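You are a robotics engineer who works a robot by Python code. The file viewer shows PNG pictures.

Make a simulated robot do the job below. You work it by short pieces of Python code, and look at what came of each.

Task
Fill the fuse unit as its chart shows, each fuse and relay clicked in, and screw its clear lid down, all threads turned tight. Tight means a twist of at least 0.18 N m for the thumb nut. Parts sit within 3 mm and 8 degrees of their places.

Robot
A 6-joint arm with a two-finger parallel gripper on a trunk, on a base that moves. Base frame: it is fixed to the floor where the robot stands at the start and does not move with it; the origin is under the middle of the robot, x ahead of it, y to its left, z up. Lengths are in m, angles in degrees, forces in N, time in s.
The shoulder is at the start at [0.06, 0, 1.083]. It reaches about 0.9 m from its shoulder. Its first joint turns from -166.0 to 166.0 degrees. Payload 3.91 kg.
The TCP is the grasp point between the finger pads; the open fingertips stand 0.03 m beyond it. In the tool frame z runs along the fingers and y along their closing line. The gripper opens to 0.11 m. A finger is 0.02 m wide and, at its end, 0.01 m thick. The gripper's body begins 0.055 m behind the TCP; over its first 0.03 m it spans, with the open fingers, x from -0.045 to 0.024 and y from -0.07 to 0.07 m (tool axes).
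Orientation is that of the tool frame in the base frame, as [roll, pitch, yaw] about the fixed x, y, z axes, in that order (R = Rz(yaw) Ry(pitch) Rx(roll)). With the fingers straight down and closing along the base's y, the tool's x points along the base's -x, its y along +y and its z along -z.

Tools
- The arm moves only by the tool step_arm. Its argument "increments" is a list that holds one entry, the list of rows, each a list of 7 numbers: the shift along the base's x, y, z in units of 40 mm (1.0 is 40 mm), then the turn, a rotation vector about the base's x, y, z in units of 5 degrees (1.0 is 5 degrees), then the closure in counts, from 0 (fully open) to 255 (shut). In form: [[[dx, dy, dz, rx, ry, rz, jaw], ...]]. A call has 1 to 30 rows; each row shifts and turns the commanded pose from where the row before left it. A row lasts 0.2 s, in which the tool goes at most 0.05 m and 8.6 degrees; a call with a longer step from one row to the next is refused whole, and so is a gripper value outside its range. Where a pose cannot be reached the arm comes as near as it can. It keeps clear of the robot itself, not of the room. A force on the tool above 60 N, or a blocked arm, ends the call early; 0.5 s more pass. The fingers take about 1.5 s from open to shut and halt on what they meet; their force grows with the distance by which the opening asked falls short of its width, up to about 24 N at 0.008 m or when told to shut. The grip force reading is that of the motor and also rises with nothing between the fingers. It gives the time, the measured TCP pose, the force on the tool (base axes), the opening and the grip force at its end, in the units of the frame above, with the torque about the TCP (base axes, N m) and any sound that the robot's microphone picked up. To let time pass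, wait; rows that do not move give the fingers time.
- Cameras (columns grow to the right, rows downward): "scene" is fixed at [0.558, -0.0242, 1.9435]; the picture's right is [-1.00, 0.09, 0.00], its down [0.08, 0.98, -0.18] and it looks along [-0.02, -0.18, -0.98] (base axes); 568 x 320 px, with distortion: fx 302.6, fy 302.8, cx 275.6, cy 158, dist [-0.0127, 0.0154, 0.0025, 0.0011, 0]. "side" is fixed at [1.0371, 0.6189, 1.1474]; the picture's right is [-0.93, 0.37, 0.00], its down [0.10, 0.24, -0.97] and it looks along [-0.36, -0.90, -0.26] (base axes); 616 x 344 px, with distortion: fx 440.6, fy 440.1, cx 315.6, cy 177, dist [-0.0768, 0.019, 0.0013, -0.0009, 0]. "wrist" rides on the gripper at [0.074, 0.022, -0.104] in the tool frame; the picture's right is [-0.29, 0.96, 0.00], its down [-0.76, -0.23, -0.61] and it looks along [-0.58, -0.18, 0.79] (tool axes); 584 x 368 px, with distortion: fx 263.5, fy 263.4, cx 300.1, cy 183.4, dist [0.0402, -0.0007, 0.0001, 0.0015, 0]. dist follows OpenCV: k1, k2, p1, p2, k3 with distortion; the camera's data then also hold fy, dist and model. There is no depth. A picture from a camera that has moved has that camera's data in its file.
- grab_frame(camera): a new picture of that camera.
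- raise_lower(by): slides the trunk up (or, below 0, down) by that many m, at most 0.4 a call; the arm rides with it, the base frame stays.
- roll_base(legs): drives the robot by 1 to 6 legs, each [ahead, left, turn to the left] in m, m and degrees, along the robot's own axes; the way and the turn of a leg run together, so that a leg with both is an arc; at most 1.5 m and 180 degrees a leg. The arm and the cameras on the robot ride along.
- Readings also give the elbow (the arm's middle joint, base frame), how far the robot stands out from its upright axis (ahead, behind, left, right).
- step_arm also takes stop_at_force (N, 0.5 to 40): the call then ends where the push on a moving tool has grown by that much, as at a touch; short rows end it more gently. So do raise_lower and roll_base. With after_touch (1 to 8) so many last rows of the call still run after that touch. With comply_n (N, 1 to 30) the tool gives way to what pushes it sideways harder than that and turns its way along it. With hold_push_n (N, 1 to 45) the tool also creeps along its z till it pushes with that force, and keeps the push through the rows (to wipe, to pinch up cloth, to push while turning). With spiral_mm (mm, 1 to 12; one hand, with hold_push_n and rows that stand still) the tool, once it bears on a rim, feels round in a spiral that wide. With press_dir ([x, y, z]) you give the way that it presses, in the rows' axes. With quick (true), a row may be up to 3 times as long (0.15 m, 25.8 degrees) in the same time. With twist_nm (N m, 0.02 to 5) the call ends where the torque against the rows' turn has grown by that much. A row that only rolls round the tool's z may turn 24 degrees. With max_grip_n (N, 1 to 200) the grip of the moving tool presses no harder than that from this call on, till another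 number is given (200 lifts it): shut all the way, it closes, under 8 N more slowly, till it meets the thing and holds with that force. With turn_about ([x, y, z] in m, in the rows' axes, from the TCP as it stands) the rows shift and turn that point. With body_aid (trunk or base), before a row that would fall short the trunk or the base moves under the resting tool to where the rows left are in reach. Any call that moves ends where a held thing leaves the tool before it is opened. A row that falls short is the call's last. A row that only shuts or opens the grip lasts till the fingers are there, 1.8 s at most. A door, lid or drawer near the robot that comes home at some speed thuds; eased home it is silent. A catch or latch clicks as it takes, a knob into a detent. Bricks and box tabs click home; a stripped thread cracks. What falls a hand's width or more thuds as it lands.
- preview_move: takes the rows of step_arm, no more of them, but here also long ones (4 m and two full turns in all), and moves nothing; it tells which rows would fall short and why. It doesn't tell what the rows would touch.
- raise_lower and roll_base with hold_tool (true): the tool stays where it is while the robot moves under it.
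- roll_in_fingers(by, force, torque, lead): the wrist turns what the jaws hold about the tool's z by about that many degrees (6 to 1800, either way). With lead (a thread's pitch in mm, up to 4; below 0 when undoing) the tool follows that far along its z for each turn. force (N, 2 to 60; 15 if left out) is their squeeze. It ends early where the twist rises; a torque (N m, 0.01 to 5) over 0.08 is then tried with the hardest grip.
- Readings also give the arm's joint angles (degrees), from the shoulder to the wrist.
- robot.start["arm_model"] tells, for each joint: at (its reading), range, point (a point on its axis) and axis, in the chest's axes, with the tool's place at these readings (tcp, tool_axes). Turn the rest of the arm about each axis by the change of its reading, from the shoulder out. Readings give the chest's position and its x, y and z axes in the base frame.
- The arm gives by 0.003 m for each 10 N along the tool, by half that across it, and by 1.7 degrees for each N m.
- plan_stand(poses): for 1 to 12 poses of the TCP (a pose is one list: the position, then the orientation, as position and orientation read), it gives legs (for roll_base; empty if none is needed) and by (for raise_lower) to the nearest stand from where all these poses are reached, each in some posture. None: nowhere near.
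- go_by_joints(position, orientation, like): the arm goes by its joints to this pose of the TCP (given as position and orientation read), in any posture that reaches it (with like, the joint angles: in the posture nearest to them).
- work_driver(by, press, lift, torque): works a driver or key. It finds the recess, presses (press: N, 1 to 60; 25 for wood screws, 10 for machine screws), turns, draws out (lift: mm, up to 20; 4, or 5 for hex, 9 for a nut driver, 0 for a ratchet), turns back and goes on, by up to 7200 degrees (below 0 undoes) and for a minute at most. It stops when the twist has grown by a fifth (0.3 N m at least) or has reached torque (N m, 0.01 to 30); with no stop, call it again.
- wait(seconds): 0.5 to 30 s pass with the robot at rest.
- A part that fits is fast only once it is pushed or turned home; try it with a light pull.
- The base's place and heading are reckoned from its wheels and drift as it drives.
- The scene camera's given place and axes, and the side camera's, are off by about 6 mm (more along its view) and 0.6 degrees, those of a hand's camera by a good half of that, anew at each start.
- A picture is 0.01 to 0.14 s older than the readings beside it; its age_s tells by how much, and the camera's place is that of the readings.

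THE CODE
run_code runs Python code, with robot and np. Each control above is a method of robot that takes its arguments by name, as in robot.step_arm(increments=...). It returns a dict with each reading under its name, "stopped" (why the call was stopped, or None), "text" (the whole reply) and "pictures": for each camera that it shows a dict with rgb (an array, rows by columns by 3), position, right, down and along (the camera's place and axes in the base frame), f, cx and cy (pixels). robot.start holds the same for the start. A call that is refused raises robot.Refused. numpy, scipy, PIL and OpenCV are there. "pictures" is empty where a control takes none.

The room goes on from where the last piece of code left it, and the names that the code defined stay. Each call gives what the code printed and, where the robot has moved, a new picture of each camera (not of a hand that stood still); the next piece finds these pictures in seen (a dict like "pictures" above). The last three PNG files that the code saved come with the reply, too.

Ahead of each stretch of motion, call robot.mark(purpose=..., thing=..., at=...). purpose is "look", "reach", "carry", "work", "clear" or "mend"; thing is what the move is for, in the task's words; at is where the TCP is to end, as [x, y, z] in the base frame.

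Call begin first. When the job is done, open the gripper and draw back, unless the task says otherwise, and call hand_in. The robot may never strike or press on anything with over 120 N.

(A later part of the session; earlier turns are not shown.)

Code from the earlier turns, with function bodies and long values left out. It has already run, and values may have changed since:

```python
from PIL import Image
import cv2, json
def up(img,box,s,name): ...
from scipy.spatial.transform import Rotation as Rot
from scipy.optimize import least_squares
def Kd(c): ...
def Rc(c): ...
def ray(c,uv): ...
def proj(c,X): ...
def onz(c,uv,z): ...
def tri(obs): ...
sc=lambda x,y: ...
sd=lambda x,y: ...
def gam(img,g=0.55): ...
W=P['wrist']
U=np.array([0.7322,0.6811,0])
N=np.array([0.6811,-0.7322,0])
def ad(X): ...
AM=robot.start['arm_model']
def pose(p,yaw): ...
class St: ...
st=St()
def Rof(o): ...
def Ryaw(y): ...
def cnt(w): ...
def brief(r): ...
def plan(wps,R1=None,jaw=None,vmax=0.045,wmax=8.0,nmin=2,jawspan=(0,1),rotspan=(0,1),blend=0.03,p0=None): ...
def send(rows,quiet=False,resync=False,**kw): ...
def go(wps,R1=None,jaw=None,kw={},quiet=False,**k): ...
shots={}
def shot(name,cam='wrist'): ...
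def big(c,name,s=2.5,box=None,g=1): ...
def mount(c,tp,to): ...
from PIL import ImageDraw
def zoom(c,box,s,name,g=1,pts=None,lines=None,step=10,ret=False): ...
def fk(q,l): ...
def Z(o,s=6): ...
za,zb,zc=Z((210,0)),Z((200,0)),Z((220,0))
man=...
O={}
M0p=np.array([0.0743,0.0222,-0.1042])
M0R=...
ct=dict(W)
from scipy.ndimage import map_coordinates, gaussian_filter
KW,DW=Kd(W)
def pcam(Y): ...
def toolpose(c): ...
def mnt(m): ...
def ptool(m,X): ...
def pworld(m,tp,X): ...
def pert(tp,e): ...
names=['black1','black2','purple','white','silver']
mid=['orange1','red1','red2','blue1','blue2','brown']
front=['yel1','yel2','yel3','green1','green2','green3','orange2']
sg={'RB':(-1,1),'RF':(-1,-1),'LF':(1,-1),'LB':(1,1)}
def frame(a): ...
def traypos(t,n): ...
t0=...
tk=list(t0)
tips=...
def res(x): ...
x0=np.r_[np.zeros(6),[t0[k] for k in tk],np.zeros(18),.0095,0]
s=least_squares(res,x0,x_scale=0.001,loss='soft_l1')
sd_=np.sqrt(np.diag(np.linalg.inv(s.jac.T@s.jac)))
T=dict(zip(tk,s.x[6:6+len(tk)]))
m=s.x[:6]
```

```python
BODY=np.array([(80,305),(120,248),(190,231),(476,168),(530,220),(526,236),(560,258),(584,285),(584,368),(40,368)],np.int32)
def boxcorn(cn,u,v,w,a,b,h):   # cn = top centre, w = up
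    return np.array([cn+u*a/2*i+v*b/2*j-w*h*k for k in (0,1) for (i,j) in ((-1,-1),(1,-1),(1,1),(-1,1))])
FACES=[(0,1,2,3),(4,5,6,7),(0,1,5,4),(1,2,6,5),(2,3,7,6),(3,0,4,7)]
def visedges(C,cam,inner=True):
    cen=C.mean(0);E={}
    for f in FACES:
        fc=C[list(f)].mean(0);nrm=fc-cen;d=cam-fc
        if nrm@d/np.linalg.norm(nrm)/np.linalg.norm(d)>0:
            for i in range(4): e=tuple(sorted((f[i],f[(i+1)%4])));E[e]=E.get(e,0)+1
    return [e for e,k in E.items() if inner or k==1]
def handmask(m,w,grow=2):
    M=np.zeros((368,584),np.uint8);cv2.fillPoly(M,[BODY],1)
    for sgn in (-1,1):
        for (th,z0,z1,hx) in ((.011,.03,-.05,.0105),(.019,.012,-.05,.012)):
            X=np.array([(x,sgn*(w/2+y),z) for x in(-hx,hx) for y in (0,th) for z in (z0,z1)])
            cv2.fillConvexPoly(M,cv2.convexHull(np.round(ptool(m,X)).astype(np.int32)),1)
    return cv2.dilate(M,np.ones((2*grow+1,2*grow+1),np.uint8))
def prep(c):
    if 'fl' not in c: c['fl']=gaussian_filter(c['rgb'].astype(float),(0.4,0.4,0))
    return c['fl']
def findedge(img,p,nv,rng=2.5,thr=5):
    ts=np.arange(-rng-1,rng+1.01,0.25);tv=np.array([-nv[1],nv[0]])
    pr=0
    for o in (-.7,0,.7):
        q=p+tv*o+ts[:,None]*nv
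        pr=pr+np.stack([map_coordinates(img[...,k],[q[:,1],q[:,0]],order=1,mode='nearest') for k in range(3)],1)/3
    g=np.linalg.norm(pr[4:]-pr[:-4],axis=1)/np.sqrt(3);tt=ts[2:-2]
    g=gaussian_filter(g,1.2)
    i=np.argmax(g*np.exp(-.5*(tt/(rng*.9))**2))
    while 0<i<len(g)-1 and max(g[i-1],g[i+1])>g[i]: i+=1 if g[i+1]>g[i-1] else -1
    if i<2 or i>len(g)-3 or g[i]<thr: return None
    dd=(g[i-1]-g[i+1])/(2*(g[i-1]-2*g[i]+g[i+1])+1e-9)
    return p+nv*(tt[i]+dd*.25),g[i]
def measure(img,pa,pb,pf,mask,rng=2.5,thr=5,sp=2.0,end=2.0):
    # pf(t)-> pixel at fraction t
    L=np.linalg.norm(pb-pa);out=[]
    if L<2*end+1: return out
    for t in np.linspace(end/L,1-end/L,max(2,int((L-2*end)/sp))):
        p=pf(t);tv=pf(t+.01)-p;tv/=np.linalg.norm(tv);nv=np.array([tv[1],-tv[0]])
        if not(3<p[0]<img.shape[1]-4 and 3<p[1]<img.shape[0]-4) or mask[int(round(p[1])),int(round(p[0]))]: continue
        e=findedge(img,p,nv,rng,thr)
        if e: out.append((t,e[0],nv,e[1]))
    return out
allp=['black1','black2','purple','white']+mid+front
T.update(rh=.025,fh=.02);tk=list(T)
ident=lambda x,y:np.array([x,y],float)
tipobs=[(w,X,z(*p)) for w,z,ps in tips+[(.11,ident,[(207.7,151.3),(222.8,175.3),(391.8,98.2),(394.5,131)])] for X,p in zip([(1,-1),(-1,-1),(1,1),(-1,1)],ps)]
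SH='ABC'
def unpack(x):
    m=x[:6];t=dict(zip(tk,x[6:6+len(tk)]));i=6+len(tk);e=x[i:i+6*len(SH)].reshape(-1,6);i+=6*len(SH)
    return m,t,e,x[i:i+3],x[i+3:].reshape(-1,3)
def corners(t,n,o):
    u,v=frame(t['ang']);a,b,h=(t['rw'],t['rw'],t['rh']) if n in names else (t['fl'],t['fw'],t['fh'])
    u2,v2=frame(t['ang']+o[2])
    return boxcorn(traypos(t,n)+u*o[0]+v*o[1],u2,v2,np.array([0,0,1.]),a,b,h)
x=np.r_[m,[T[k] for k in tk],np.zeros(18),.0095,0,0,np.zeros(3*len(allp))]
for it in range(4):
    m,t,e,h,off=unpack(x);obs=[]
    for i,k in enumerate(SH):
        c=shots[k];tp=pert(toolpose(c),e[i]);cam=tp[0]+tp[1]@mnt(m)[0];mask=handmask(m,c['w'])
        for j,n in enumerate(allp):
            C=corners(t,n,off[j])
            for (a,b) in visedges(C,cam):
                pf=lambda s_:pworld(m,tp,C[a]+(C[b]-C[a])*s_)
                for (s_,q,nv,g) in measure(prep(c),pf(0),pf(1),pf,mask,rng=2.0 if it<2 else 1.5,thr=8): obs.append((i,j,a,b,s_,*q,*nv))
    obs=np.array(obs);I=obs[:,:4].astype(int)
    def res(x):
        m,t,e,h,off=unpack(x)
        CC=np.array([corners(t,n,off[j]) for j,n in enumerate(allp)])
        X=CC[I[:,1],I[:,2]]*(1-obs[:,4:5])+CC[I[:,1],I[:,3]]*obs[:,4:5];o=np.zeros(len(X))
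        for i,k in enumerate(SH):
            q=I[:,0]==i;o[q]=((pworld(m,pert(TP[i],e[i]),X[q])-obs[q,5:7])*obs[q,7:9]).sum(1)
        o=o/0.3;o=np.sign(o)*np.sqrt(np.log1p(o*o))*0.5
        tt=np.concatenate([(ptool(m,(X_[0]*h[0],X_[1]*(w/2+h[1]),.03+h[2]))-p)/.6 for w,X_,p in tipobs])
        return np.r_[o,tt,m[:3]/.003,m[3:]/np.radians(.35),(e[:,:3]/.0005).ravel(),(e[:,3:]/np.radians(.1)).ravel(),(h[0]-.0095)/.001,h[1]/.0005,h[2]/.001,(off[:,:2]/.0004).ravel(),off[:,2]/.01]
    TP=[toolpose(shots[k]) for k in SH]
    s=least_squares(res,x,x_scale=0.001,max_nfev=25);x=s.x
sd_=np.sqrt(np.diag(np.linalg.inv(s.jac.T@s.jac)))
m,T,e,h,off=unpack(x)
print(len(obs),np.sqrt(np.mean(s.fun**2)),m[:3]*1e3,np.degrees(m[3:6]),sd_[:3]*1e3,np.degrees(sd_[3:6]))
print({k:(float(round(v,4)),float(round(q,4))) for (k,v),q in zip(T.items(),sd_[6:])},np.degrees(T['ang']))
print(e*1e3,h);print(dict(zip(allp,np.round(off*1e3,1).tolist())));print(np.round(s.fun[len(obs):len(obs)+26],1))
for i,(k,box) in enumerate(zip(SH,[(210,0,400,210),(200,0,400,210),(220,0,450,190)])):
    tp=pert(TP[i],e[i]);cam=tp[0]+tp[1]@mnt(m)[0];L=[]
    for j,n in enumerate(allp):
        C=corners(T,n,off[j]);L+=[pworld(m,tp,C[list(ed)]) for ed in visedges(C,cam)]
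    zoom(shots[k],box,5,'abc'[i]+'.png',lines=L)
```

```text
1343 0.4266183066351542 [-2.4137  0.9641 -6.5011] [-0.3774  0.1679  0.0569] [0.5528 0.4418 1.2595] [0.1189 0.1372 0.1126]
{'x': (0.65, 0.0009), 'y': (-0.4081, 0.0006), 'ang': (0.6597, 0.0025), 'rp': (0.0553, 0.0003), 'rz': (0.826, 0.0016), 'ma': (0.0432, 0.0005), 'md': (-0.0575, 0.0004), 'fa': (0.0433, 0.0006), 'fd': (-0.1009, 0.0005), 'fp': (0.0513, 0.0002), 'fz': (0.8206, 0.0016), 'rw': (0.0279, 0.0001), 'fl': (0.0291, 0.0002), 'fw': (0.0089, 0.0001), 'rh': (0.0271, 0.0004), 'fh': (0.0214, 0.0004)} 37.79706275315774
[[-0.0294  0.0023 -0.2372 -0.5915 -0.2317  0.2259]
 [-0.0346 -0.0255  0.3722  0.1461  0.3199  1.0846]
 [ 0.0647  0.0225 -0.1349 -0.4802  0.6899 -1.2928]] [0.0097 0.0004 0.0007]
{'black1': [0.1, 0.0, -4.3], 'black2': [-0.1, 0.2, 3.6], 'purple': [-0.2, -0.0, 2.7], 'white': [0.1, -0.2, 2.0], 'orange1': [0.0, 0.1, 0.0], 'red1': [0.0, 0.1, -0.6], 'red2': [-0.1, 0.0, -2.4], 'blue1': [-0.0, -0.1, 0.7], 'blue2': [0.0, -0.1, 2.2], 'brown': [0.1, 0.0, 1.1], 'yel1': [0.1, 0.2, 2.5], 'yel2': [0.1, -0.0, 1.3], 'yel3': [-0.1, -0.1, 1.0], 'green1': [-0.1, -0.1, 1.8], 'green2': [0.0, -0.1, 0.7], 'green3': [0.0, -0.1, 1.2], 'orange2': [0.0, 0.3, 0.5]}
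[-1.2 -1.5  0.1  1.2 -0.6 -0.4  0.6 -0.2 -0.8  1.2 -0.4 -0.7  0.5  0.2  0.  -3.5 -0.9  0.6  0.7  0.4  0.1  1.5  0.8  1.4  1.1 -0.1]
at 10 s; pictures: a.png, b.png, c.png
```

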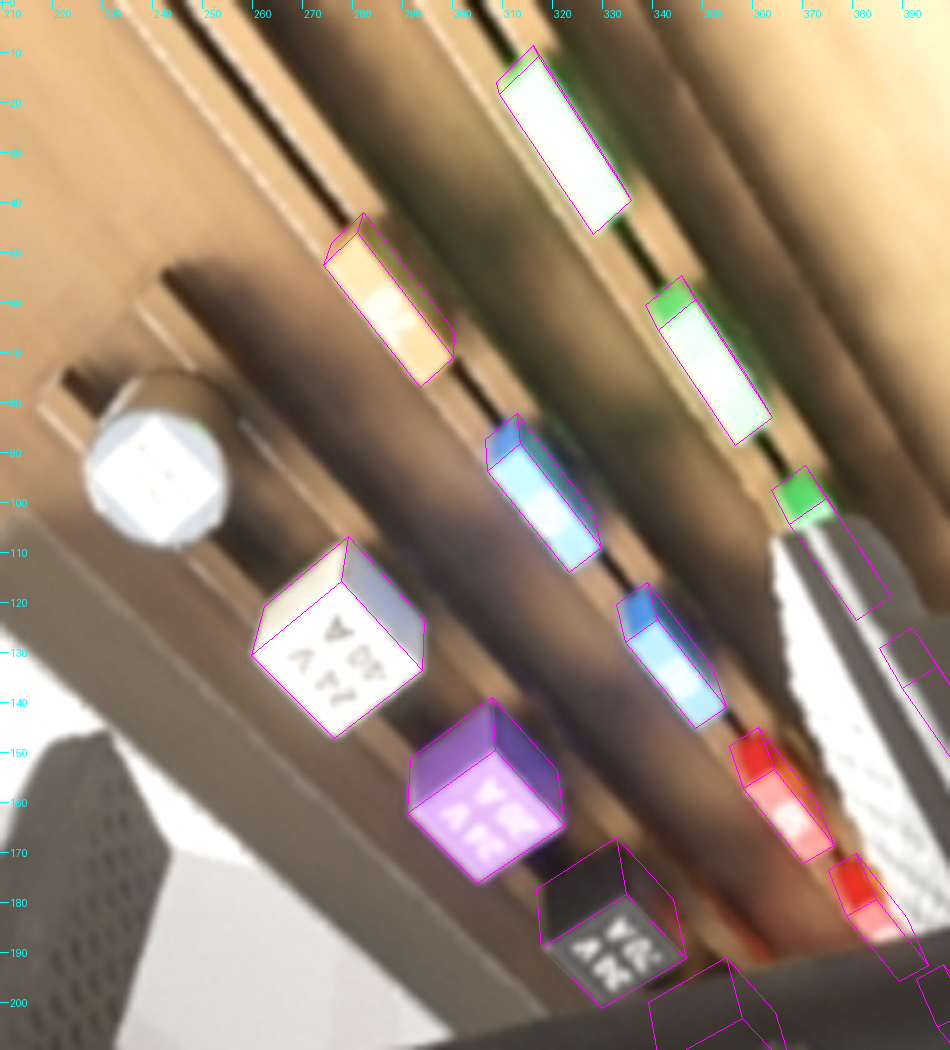

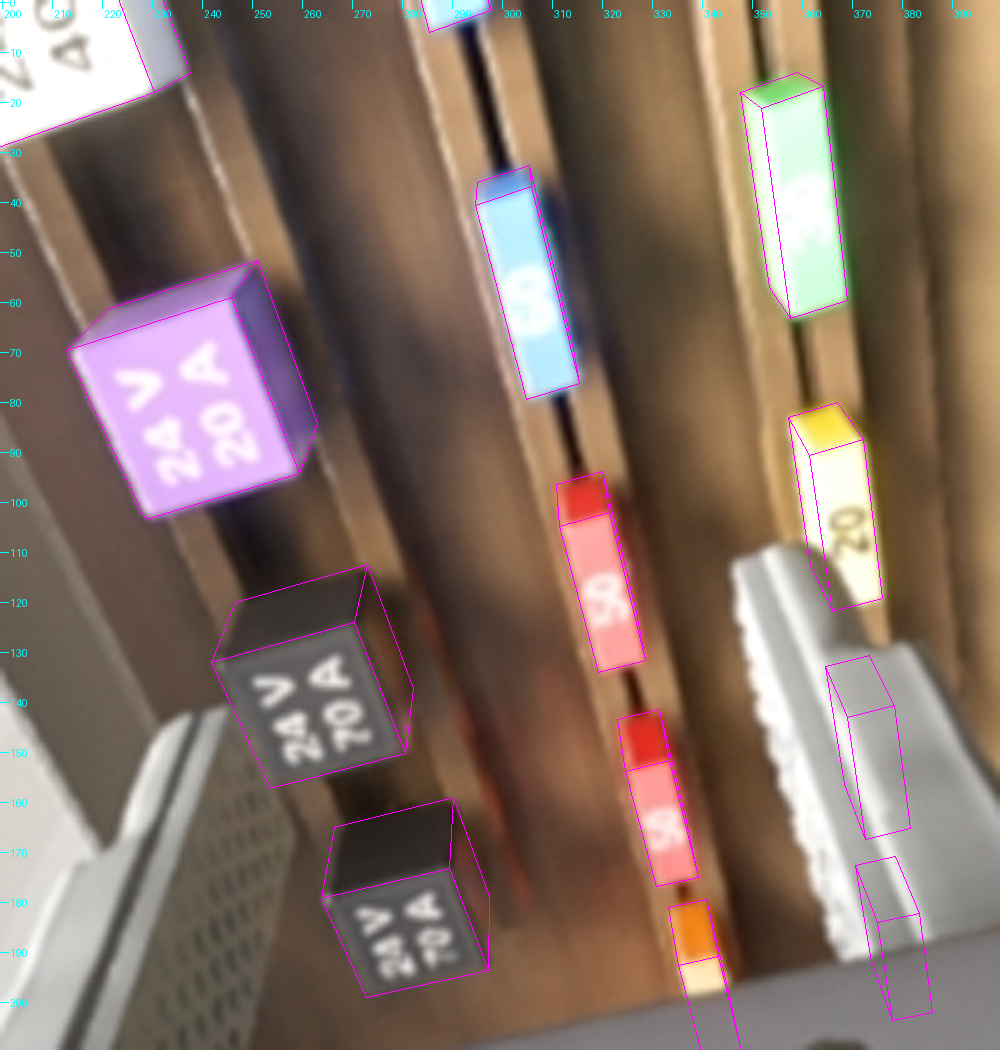

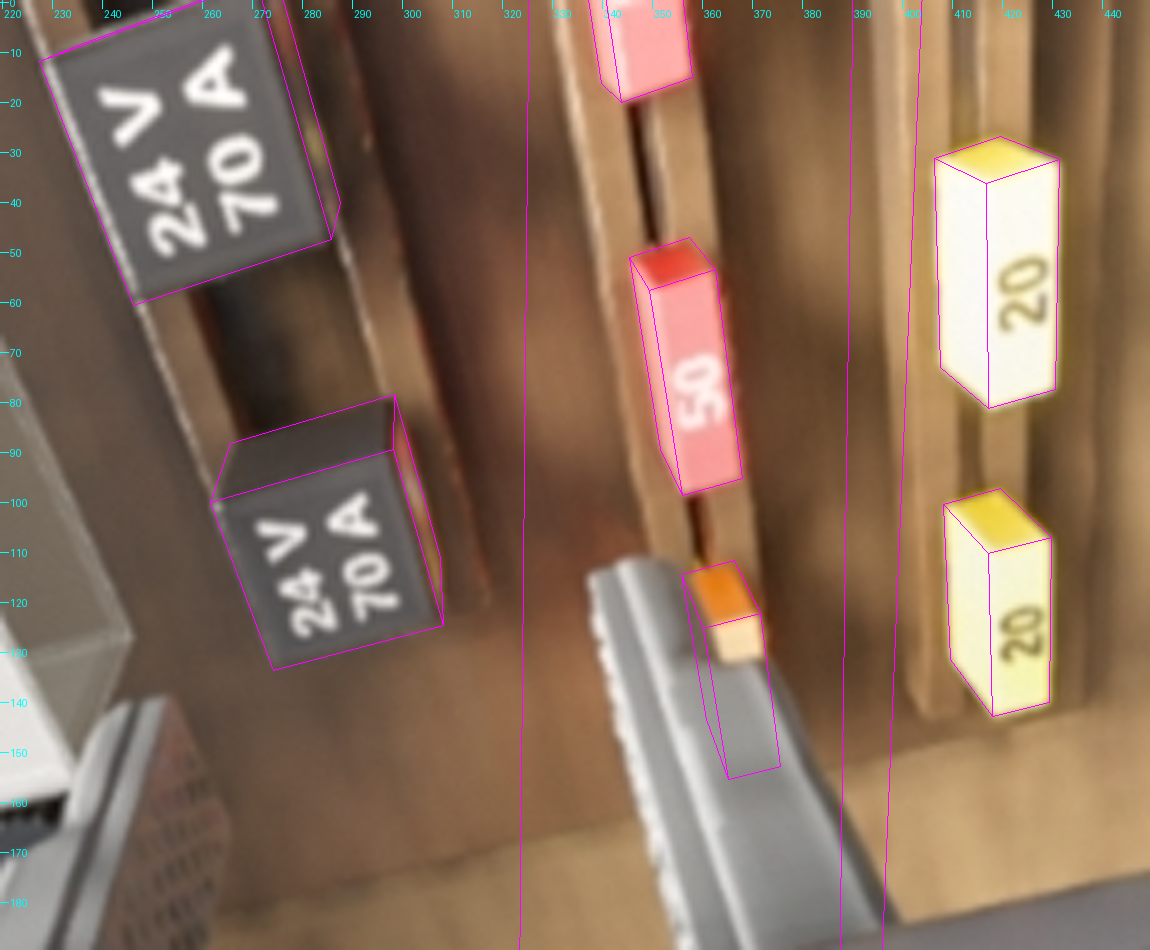

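```python
def camof(tp,m_=None):
    p,R=mnt(m if m_ is None else m_);Rw=R@tp[1].T
    d=dict(W);d.update(position=tp[0]+tp[1]@p,right=Rw[0],down=Rw[1],along=Rw[2]);return d
for i,k in enumerate(SH): shots[k]['pose']=pert(TP[i],e[i])
cA,cB,cC=[camof(shots[k]['pose']) for k in 'ABC']
ut,vt=frame(T['ang']);ot=np.array([T['x'],T['y'],0])
def tl(X): X=np.array(X);return np.round([(X-ot)@ut,(X-ot)@vt,X[2]],4)
z25=Z((0,0),2.5)
print('lid BL top',tl(tri([(cB,z25(305,612)),(cC,z25(178,497))])[0]))
print('hole L',tl(tri([(cB,z25(437,555)),(cC,z25(347,413))])[0]))
print('lid FL top',tl(onz(cC,z25(587,398),0.836)),'bot',tl(onz(cC,zc(160,765),0.786)))
print('lid FR top',tl(onz(cA,z25(507,295),0.836)),'bot',tl(onz(cA,z25(536,256),0.786)),'BR',tl(onz(cA,z25(311,480),0.836)),'holeR',tl(onz(cA,z25(422,413),0.836)))
ctl=camof((np.zeros(3),np.eye(3)))
def onx(c,uv,x):
    r=ray(c,uv);return c['position']+r*(x-c['position'][0])/r[0]
for p in [(1010,650),(1045,780),(1090,775),(1195,960)]: print('finger +y',onx(ctl,zb(*p),0.008)-[0,.0299,0])
for p in [(197,877),(130,1020),(75,1035),(0,1190)]: print('finger -y',onx(ctl,zb(*p),0.008)+[0,.0299,0])
print('silver',tl(onz(cA,za(188,575),0.829)))
```

```text
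lid BL top [0.0174 0.1982 0.8417]
hole L [0.0043 0.1239 0.8391]
lid FL top [0.0217 0.0499 0.836 ] bot [0.0181 0.0471 0.786 ]
lid FR top [-0.2318  0.046   0.836 ] bot [-0.2313  0.0475  0.786 ] BR [-0.2315  0.2048  0.836 ] holeR [-0.2198  0.1258  0.836 ]
finger +y [0.008  0.0127 0.0323]
finger +y [0.008  0.0103 0.0065]
finger +y [0.008  0.0136 0.0054]
finger +y [ 0.008   0.0137 -0.0222]
finger -y [ 0.008  -0.0106  0.0332]
finger -y [ 0.008  -0.0113  0.0073]
finger -y [ 0.008  -0.0167  0.0072]
finger -y [ 0.008  -0.0169 -0.0144]
silver [-0.2213 -0.0005  0.829 ]
at 10 s; pictures: none, as the robot has not moved
```

```python
st.R=Rot.from_euler('z',0.3,degrees=True)*st.R; st.p=st.p+[0.0003,0.0005,0.001]
YT=180+np.degrees(T['ang'])
g=traypos(T,'black1')+[0,0,0.0117]
robot.mark(purpose='reach',thing='black relay',at=g.tolist())
r=go([g+[0,0,0.04],g],Ryaw(YT),cnt(0.042),vmax=0.02,jawspan=(0,0.4),blend=0.015)
c=shot('D');print(toolpose(c)[0]-g)
def fitbox(c,x0,dims,prior,its=3,thr=8,mask=None,rng0=3.0,hide=None,inner=True):
    # box in the tool frame: x = top centre xyz + rotvec ; returns the fit
    x=np.array(x0,float);cam=mnt(m)[0]
    if mask is None: mask=handmask(m,c['w'],1)
    def CC(x):
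        R=Rot.from_rotvec(x[3:6]).as_matrix();return boxcorn(x[:3],-R[:,0],-R[:,1],-R[:,2],*dims)
    for it in range(its):
        C=CC(x);obs=[]
        for a,b in visedges(C,cam,inner):
            if hide and (a,b) in hide: continue
            pf=lambda s_:ptool(m,C[a]+(C[b]-C[a])*s_)
            obs+=[(a,b,s_,*q,*nv) for s_,q,nv,g_ in measure(prep(c),pf(0),pf(1),pf,mask,rng=rng0 if it==0 else 1.8,thr=thr)]
        obs=np.array(obs);I=obs[:,:2].astype(int)
        def res(x):
            C=CC(x);X=C[I[:,0]]*(1-obs[:,2:3])+C[I[:,1]]*obs[:,2:3]
            o=((ptool(m,X)-obs[:,3:5])*obs[:,5:7]).sum(1)/.3
            return np.r_[np.sign(o)*np.sqrt(np.log1p(o*o))*.6,(x-x0)/prior]
        s=least_squares(res,x,x_scale=.001);x=s.x
    C=CC(x)
    return x,np.sqrt(np.diag(np.linalg.inv(s.jac.T@s.jac))),[ptool(m,C[list(ed)]) for ed in visedges(C,cam)],obs[:,3:5]
RD=(.028,.028,.027);FD=(.0292,.0089,.0215)
x,sdv,L,ob=fitbox(c,[0,0,.0117,0,0,0],RD,np.array([.003,.003,.003,.002,.002,.02]))
print(x*1e3,sdv*1e3)
zoom(c,(220,70,400,230),7,'a.png',lines=L,g=.8)
```

```text
t 11.5 pos [0.6506, -0.4081, 0.8375] ori [179.9, 0.1, -142.4] F [0.5, 0.4, 1.3] M [0.0, 0.0, -0.01] w 0.0418 g 0.1 stop None | cmd-meas mm [-0.6  0.   0.2]
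   >> joints allow a turn about the tool's z of: [250.0, -90.0]
[ 0.0006  0.     -0.0004]
[-1.6964 -0.6058 15.5839 -0.4036 -1.0951  0.7299] [0.252  0.0891 0.5308 1.9606 1.8887 5.9356]
at 11 s; pictures: scene, wrist, side, a.png
```

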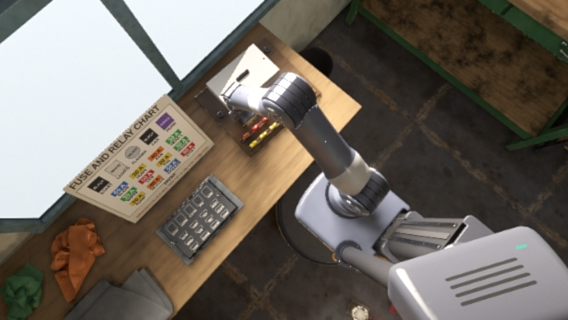

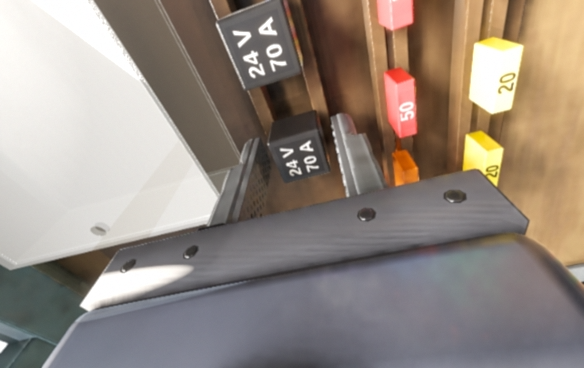

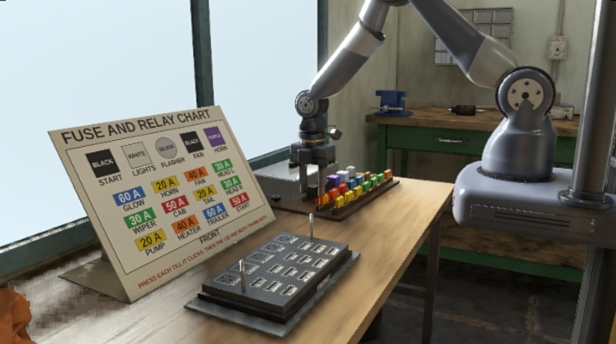

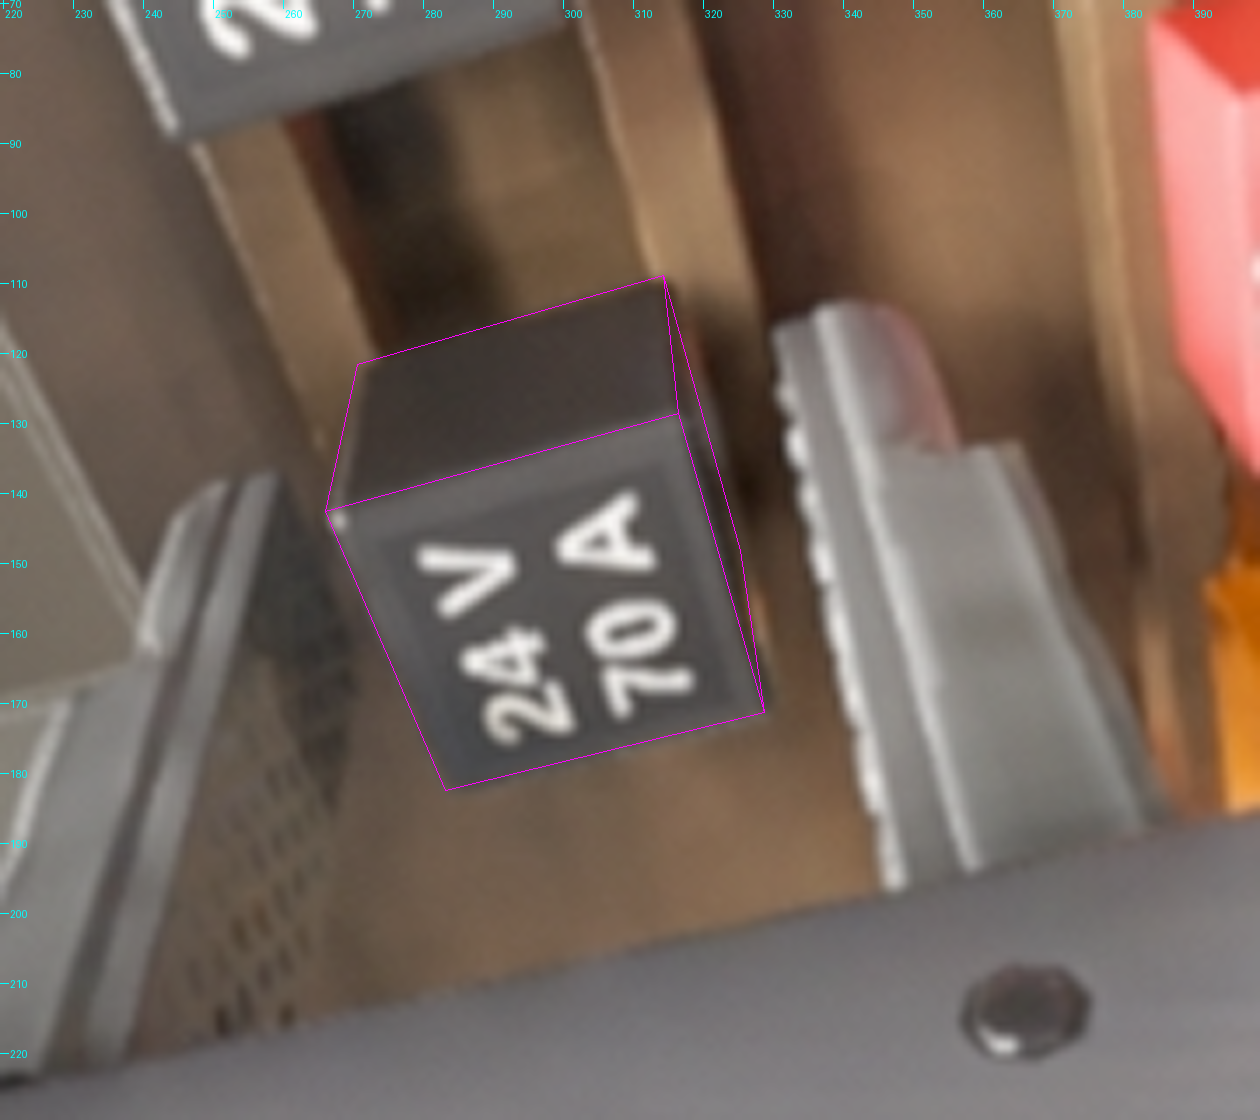

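```python
def trayBA(SHs,gone={},its=3,show=True):
    global m,T,h,off,SH,TP
    SH=SHs;TP=[toolpose(shots[k]) for k in SH]
    x=np.r_[m,[T[k] for k in tk],np.zeros(6*len(SH)),h,off.ravel()]
    for it in range(its):
        m_,t,e,h_,off_=unpack(x);obs=[]
        for i,k in enumerate(SH):
            c=shots[k];tp=pert(TP[i],e[i]);cam=tp[0]+tp[1]@mnt(m_)[0];mask=handmask(m_,c['w'])
            for j,n in enumerate(allp):
                if n in gone.get(k,()): continue
                C=corners(t,n,off_[j])
                if (((C-tp[0])@tp[1]-mnt(m_)[0])@mnt(m_)[1][2]).min()<.04: continue
                for (a,b) in visedges(C,cam):
                    pf=lambda s_:pworld(m_,tp,C[a]+(C[b]-C[a])*s_)
                    if np.abs(pf(.5)-[300,180]).max()>350: continue
                    for (s_,q,nv,g) in measure(prep(c),pf(0),pf(1),pf,mask,rng=2.5 if it<1 else 1.6,thr=8): obs.append((i,j,a,b,s_,*q,*nv))
        obs=np.array(obs);I=obs[:,:4].astype(int)
        def res(x):
            m,t,e,h,off=unpack(x)
            CC=np.array([corners(t,n,off[j]) for j,n in enumerate(allp)])
            X=CC[I[:,1],I[:,2]]*(1-obs[:,4:5])+CC[I[:,1],I[:,3]]*obs[:,4:5];o=np.zeros(len(X))
            for i,k in enumerate(SH):
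                q=I[:,0]==i;o[q]=((pworld(m,pert(TP[i],e[i]),X[q])-obs[q,5:7])*obs[q,7:9]).sum(1)
            o=o/0.3;o=np.sign(o)*np.sqrt(np.log1p(o*o))*0.5
            tt=np.concatenate([(ptool(m,(X_[0]*h[0],X_[1]*(w/2+h[1]),.03+h[2]))-p)/.6 for w,X_,p in tipobs])
            return np.r_[o,tt,m[:3]/.003,m[3:]/np.radians(.35),(e[:,:3]/.0005).ravel(),(e[:,3:]/np.radians(.1)).ravel(),(h[0]-.0095)/.001,h[1]/.0005,h[2]/.001,(off[:,:2]/.0003).ravel(),off[:,2]/.005]
        s=least_squares(res,x,x_scale=0.001,max_nfev=20);x=s.x
    sd_=np.sqrt(np.diag(np.linalg.inv(s.jac.T@s.jac)))
    m,T,e,h,off=unpack(x)
    for i,k in enumerate(SH): shots[k]['pose']=pert(TP[i],e[i])
    print(len(obs),np.sqrt(np.mean(s.fun**2)),m[:3]*1e3,np.degrees(m[3:6]),sd_[:3]*1e3,np.degrees(sd_[3:6]))
    print({k:(float(round(v,4)),float(round(q,4))) for (k,v),q in zip(T.items(),sd_[6:])},np.degrees(T['ang']))
    print(e*1e3,h)
trayBA('ABCD')
tp=shots['D']['pose'];cam=tp[0]+tp[1]@mnt(m)[0];L=[]
print('relay in tool',(traypos(T,'black1')-tp[0])@tp[1])
for n in ['black1','black2','red1','red2','yel1','yel2','orange1']:
    C=corners(T,n,off[allp.index(n)]);L+=[pworld(m,tp,C[list(ed)]) for ed in visedges(C,cam)]
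zoom(shots['D'],(200,0,540,210),4,'a.png',lines=L)
```

```text
1842 0.41477721312206794 [-2.1224  0.7501 -6.4318] [-0.2953  0.0714  0.0338] [0.545  0.3612 1.2587] [0.1148 0.1082 0.1065]
{'x': (0.65, 0.0007), 'y': (-0.4078, 0.0004), 'ang': (0.6592, 0.0023), 'rp': (0.0553, 0.0002), 'rz': (0.826, 0.0015), 'ma': (0.0433, 0.0004), 'md': (-0.0574, 0.0003), 'fa': (0.0433, 0.0004), 'fd': (-0.1008, 0.0004), 'fp': (0.0514, 0.0002), 'fz': (0.821, 0.0014), 'rw': (0.028, 0.0001), 'fl': (0.029, 0.0001), 'fw': (0.0088, 0.0001), 'rh': (0.026, 0.0003), 'fh': (0.0213, 0.0002)} 37.76768000503729
[[-0.1257  0.0193 -0.3871 -0.7246 -0.0748  0.0109]
 [-0.0851 -0.0091  0.5057  0.3683  0.1414  0.1092]
 [ 0.0457  0.1094 -0.3256  1.0714  0.1594 -1.2167]
 [ 0.1686 -0.1225  0.2076 -1.429   0.5559  1.2748]] [0.0097 0.0004 0.0007]
relay in tool [0.0004 0.0007 0.0115]
at 11 s; pictures: a.png
```

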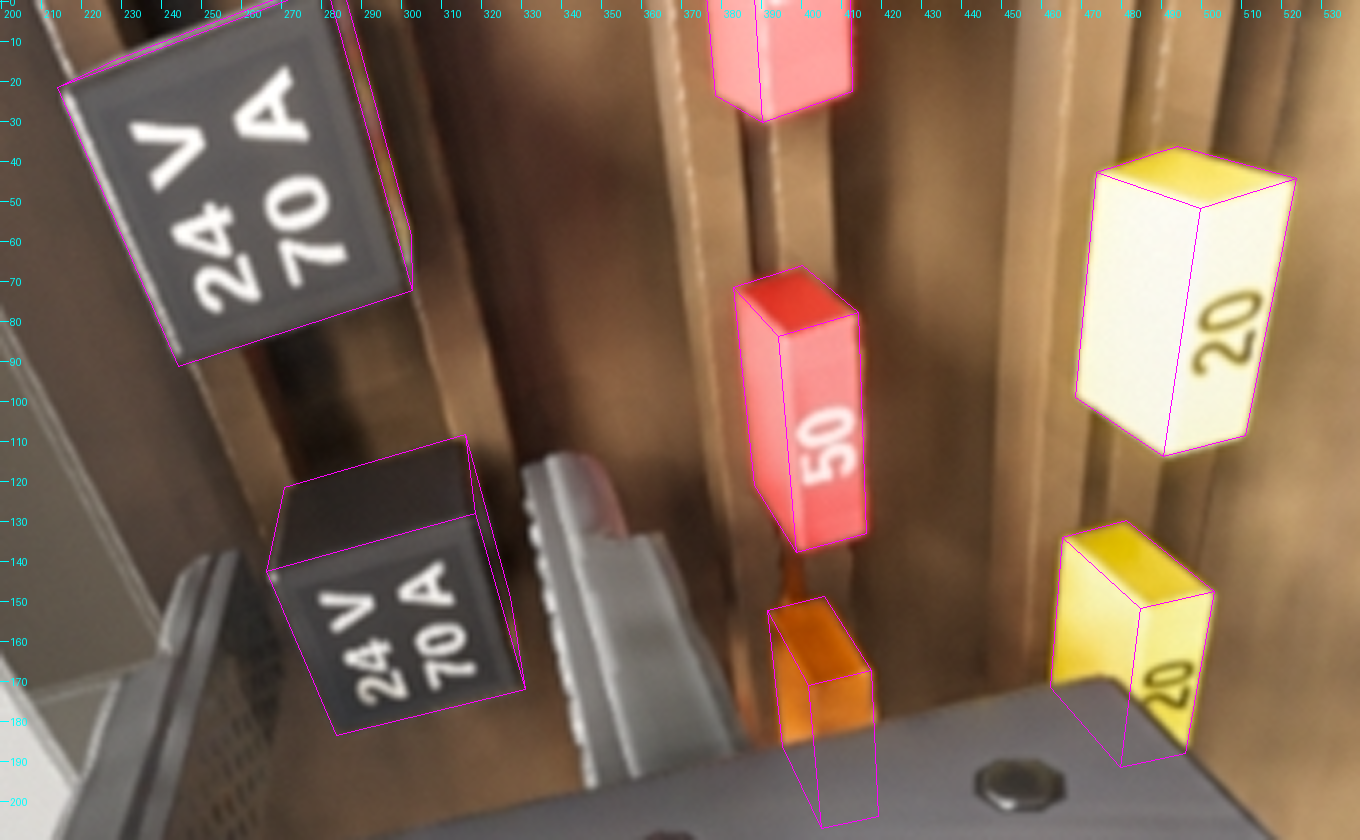

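```python
def grip(jaw,n=1,**kw): return send([[0,0,0,0,0,0,float(jaw)]]*n,**kw)
r=grip(255)
c=shot('E')
robot.mark(purpose='carry',thing='black relay',at=[0.939,-0.012,0.85])
YU=222.4
pv=0.56*U+0.64*N+[0,0,0.955]
r=go([st.p+[0,0,0.085],pv],Ryaw(YU),vmax=0.04,blend=0.04,rotspan=(0.2,1))
c=shot('F');big(c,'a.png')
zoom(shots['E'],(240,80,380,220),6,'b.png',g=.8)
```

```text
t 12.0 pos [0.6504, -0.4084, 0.8373] ori [179.8, 0.1, -142.3] F [0.2, 0.0, -1.1] M [0.0, 0.0, -0.03] w 0.0269 g 24.3 stop None | cmd-meas mm [-0.4  0.3  0.4]
   >> mean force: [0.01, 0.06, -0.38]
   >> joints allow a turn about the tool's z of: [250.0, -90.0]
t 15.7 pos [0.8449, -0.0879, 0.9543] ori [179.9, 0.0, -138.1] F [-0.5, -0.1, 0.8] M [0.02, -0.01, 0.01] w 0.0269 g 24.3 stop None | cmd-meas mm [1.  0.7 0.7]
   >> joints allow a turn about the tool's z of: [210.0, -120.0]
at 16 s; pictures: scene, wrist, side, a.png, b.png
```

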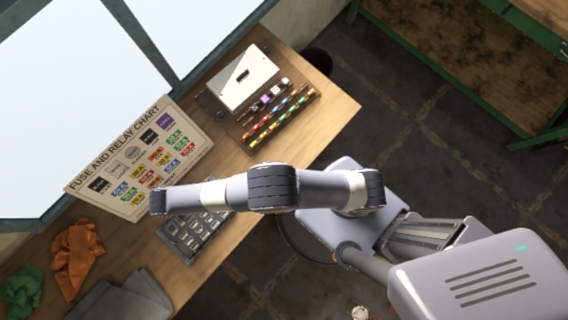

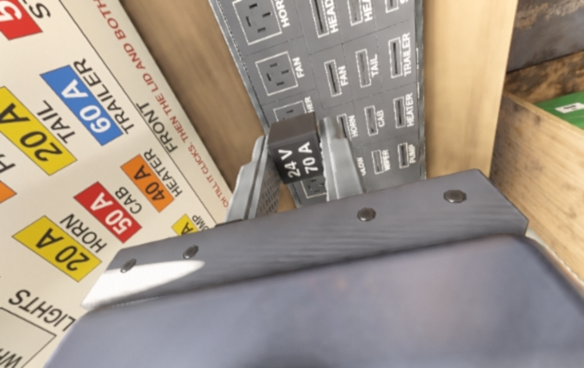

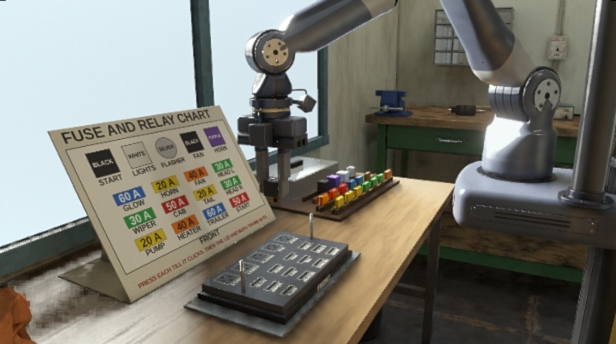

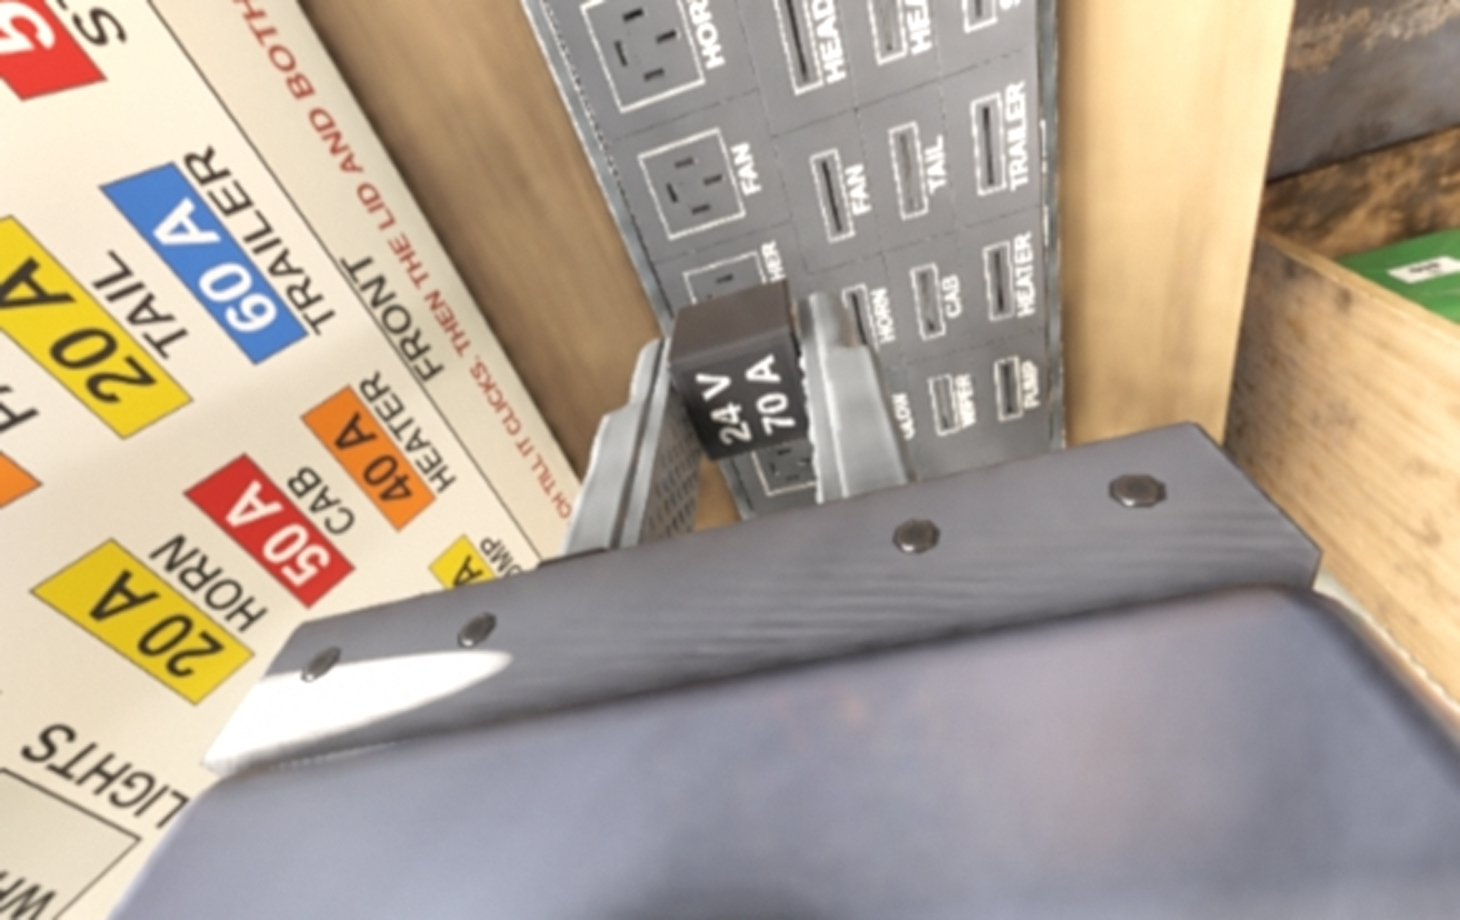

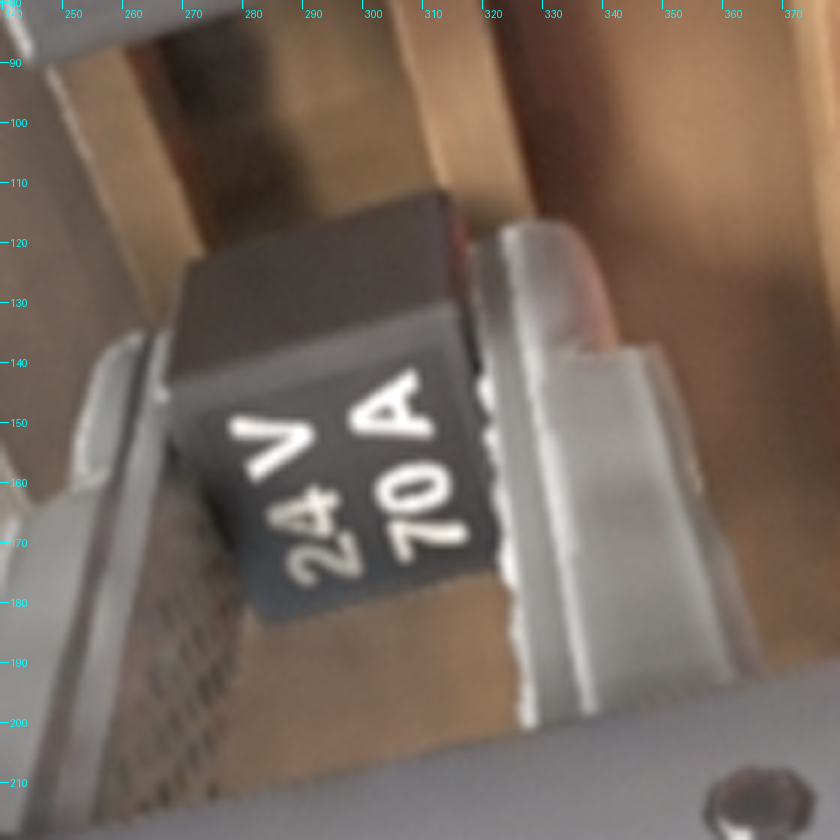

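```python
def rectify(c,tp,o,ang,z,ar=(-.14,.14),dr=(-.09,.09),res=0.0002):
    u,v=frame(ang)
    a=np.arange(ar[1],ar[0],-res);d=np.arange(dr[1],dr[0],-res)
    A,Dd=np.meshgrid(a,d)
    X=np.array([o[0],o[1],z])+A[...,None]*u+Dd[...,None]*v
    p=pworld(m,tp,X).astype(np.float32)
    im=cv2.remap(c['rgb'],p[...,0],p[...,1],cv2.INTER_CUBIC)
    im=Image.fromarray(im);dr_=ImageDraw.Draw(im)
    for aa in np.arange(np.ceil(ar[0]*100),ar[1]*100):
        xx=(ar[1]-aa/100)/res;dr_.line([(xx,0),(xx,8)],fill=(0,255,255));dr_.text((xx+2,8),str(int(aa*10)),fill=(0,255,255))
    for dd in np.arange(np.ceil(dr[0]*100),dr[1]*100):
        yy=(dr[1]-dd/100)/res;dr_.line([(0,yy),(8,yy)],fill=(0,255,255));dr_.text((10,yy-5),str(int(dd*10)),fill=(0,255,255))
    return im
rectify(shots['F'],toolpose(shots['F']),[0.841,-0.034],np.radians(42),0.81).save('a.png')
zoom(seen['side'],(235,150,315,230),12,'b.png',g=.7)
```

```text
at 16 s; pictures: a.png, b.png
```

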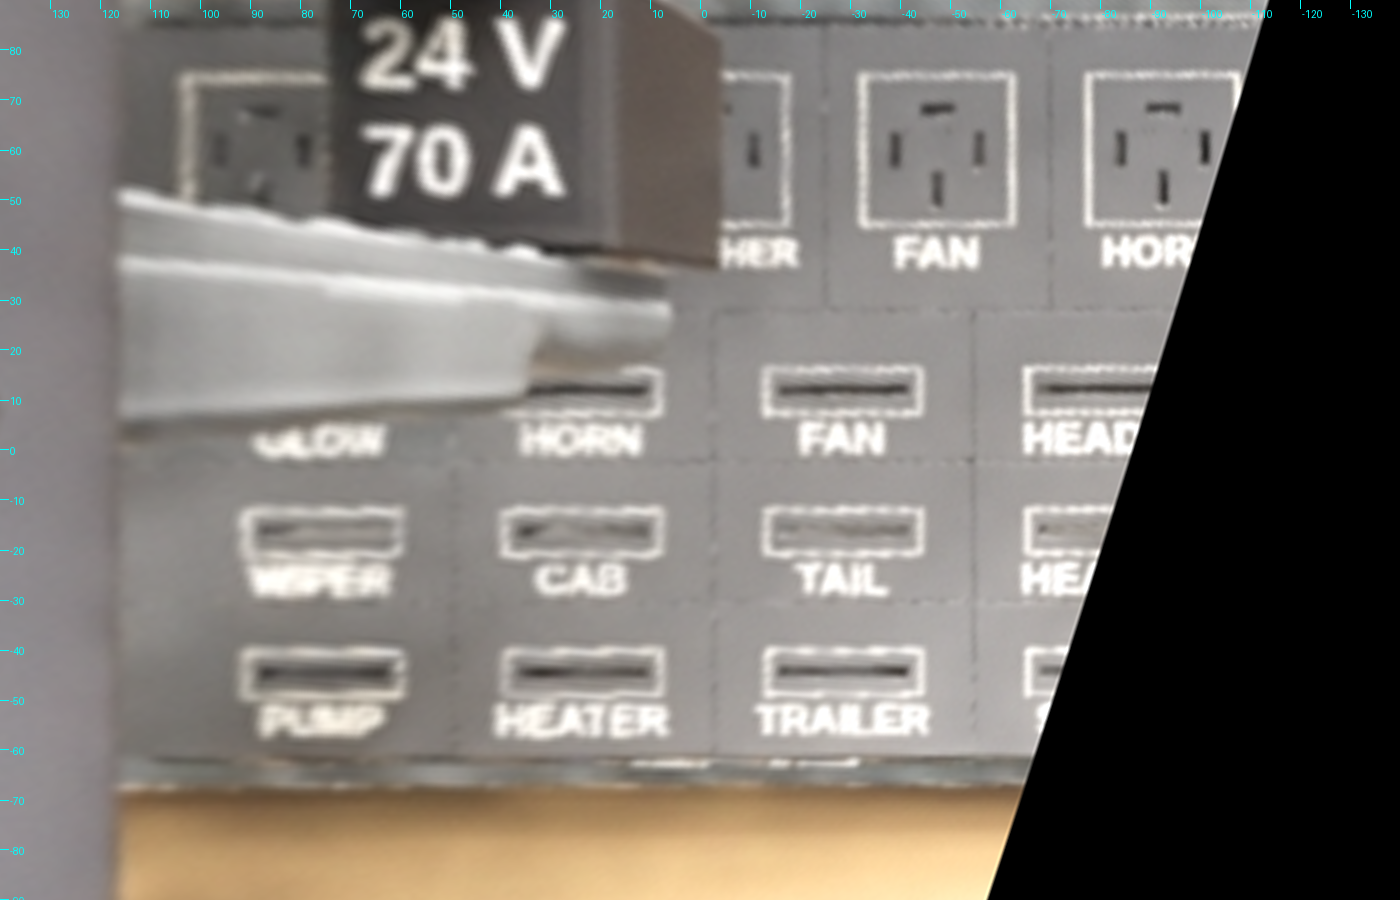

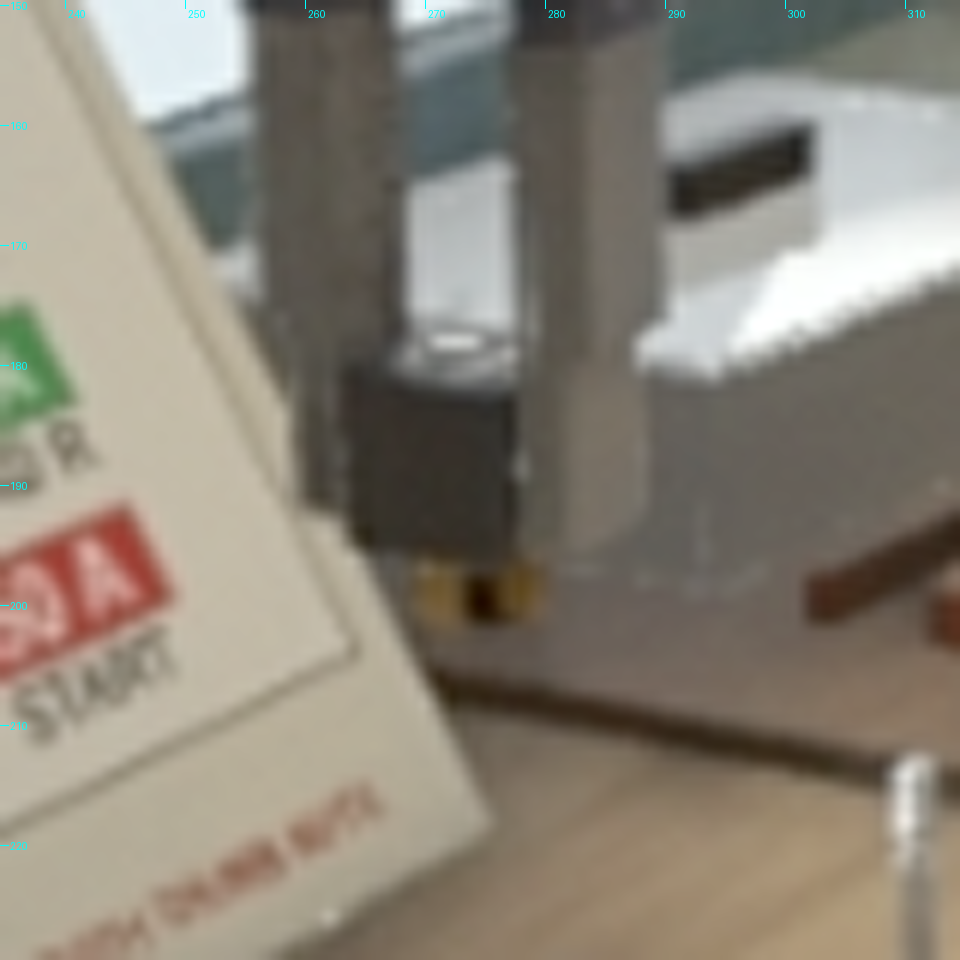

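```python
uu,vu=frame(np.radians(42))
UN=dict(x=0.841-0.0023*uu[0],y=-0.034-0.0023*uu[1],z=0.81,ang=np.radians(42),rp=.045,rd=.0602,fp=.052,f0=.012,fq=.0281,ro=.030,fa=.031,fb=.009)
def slotpos(q,kind,i,j=0):
    u,v=frame(q['ang']);o=np.array([q['x'],q['y'],q['z']])
    if kind=='r': return o+u*q['rp']*(2-i)+v*q['rd']
    return o+u*q['fp']*(1.5-j)+v*(q['f0']-q['fq']*i)
tg=slotpos(UN,'r',0);print(tg)
r=go([tg+[0,0,0.072]],Ryaw(222.2),vmax=0.035)
c=shot('G');big(c,'a.png')
rectify(c,toolpose(c),[UN['x'],UN['y']],UN['ang'],0.81).save('b.png')
```

```text
[ 0.9465 -0.0201  0.81  ]
t 17.6 pos [0.9453, -0.0209, 0.8836] ori [179.9, 0.1, -138.0] F [0.0, 0.1, 0.4] M [0.0, -0.01, 0.0] w 0.0269 g 23.9 stop None | cmd-meas mm [ 1.2  0.8 -1.6]
   >> joints allow a turn about the tool's z of: [210.0, -130.0]
at 18 s; pictures: scene, wrist, side, a.png, b.png
```

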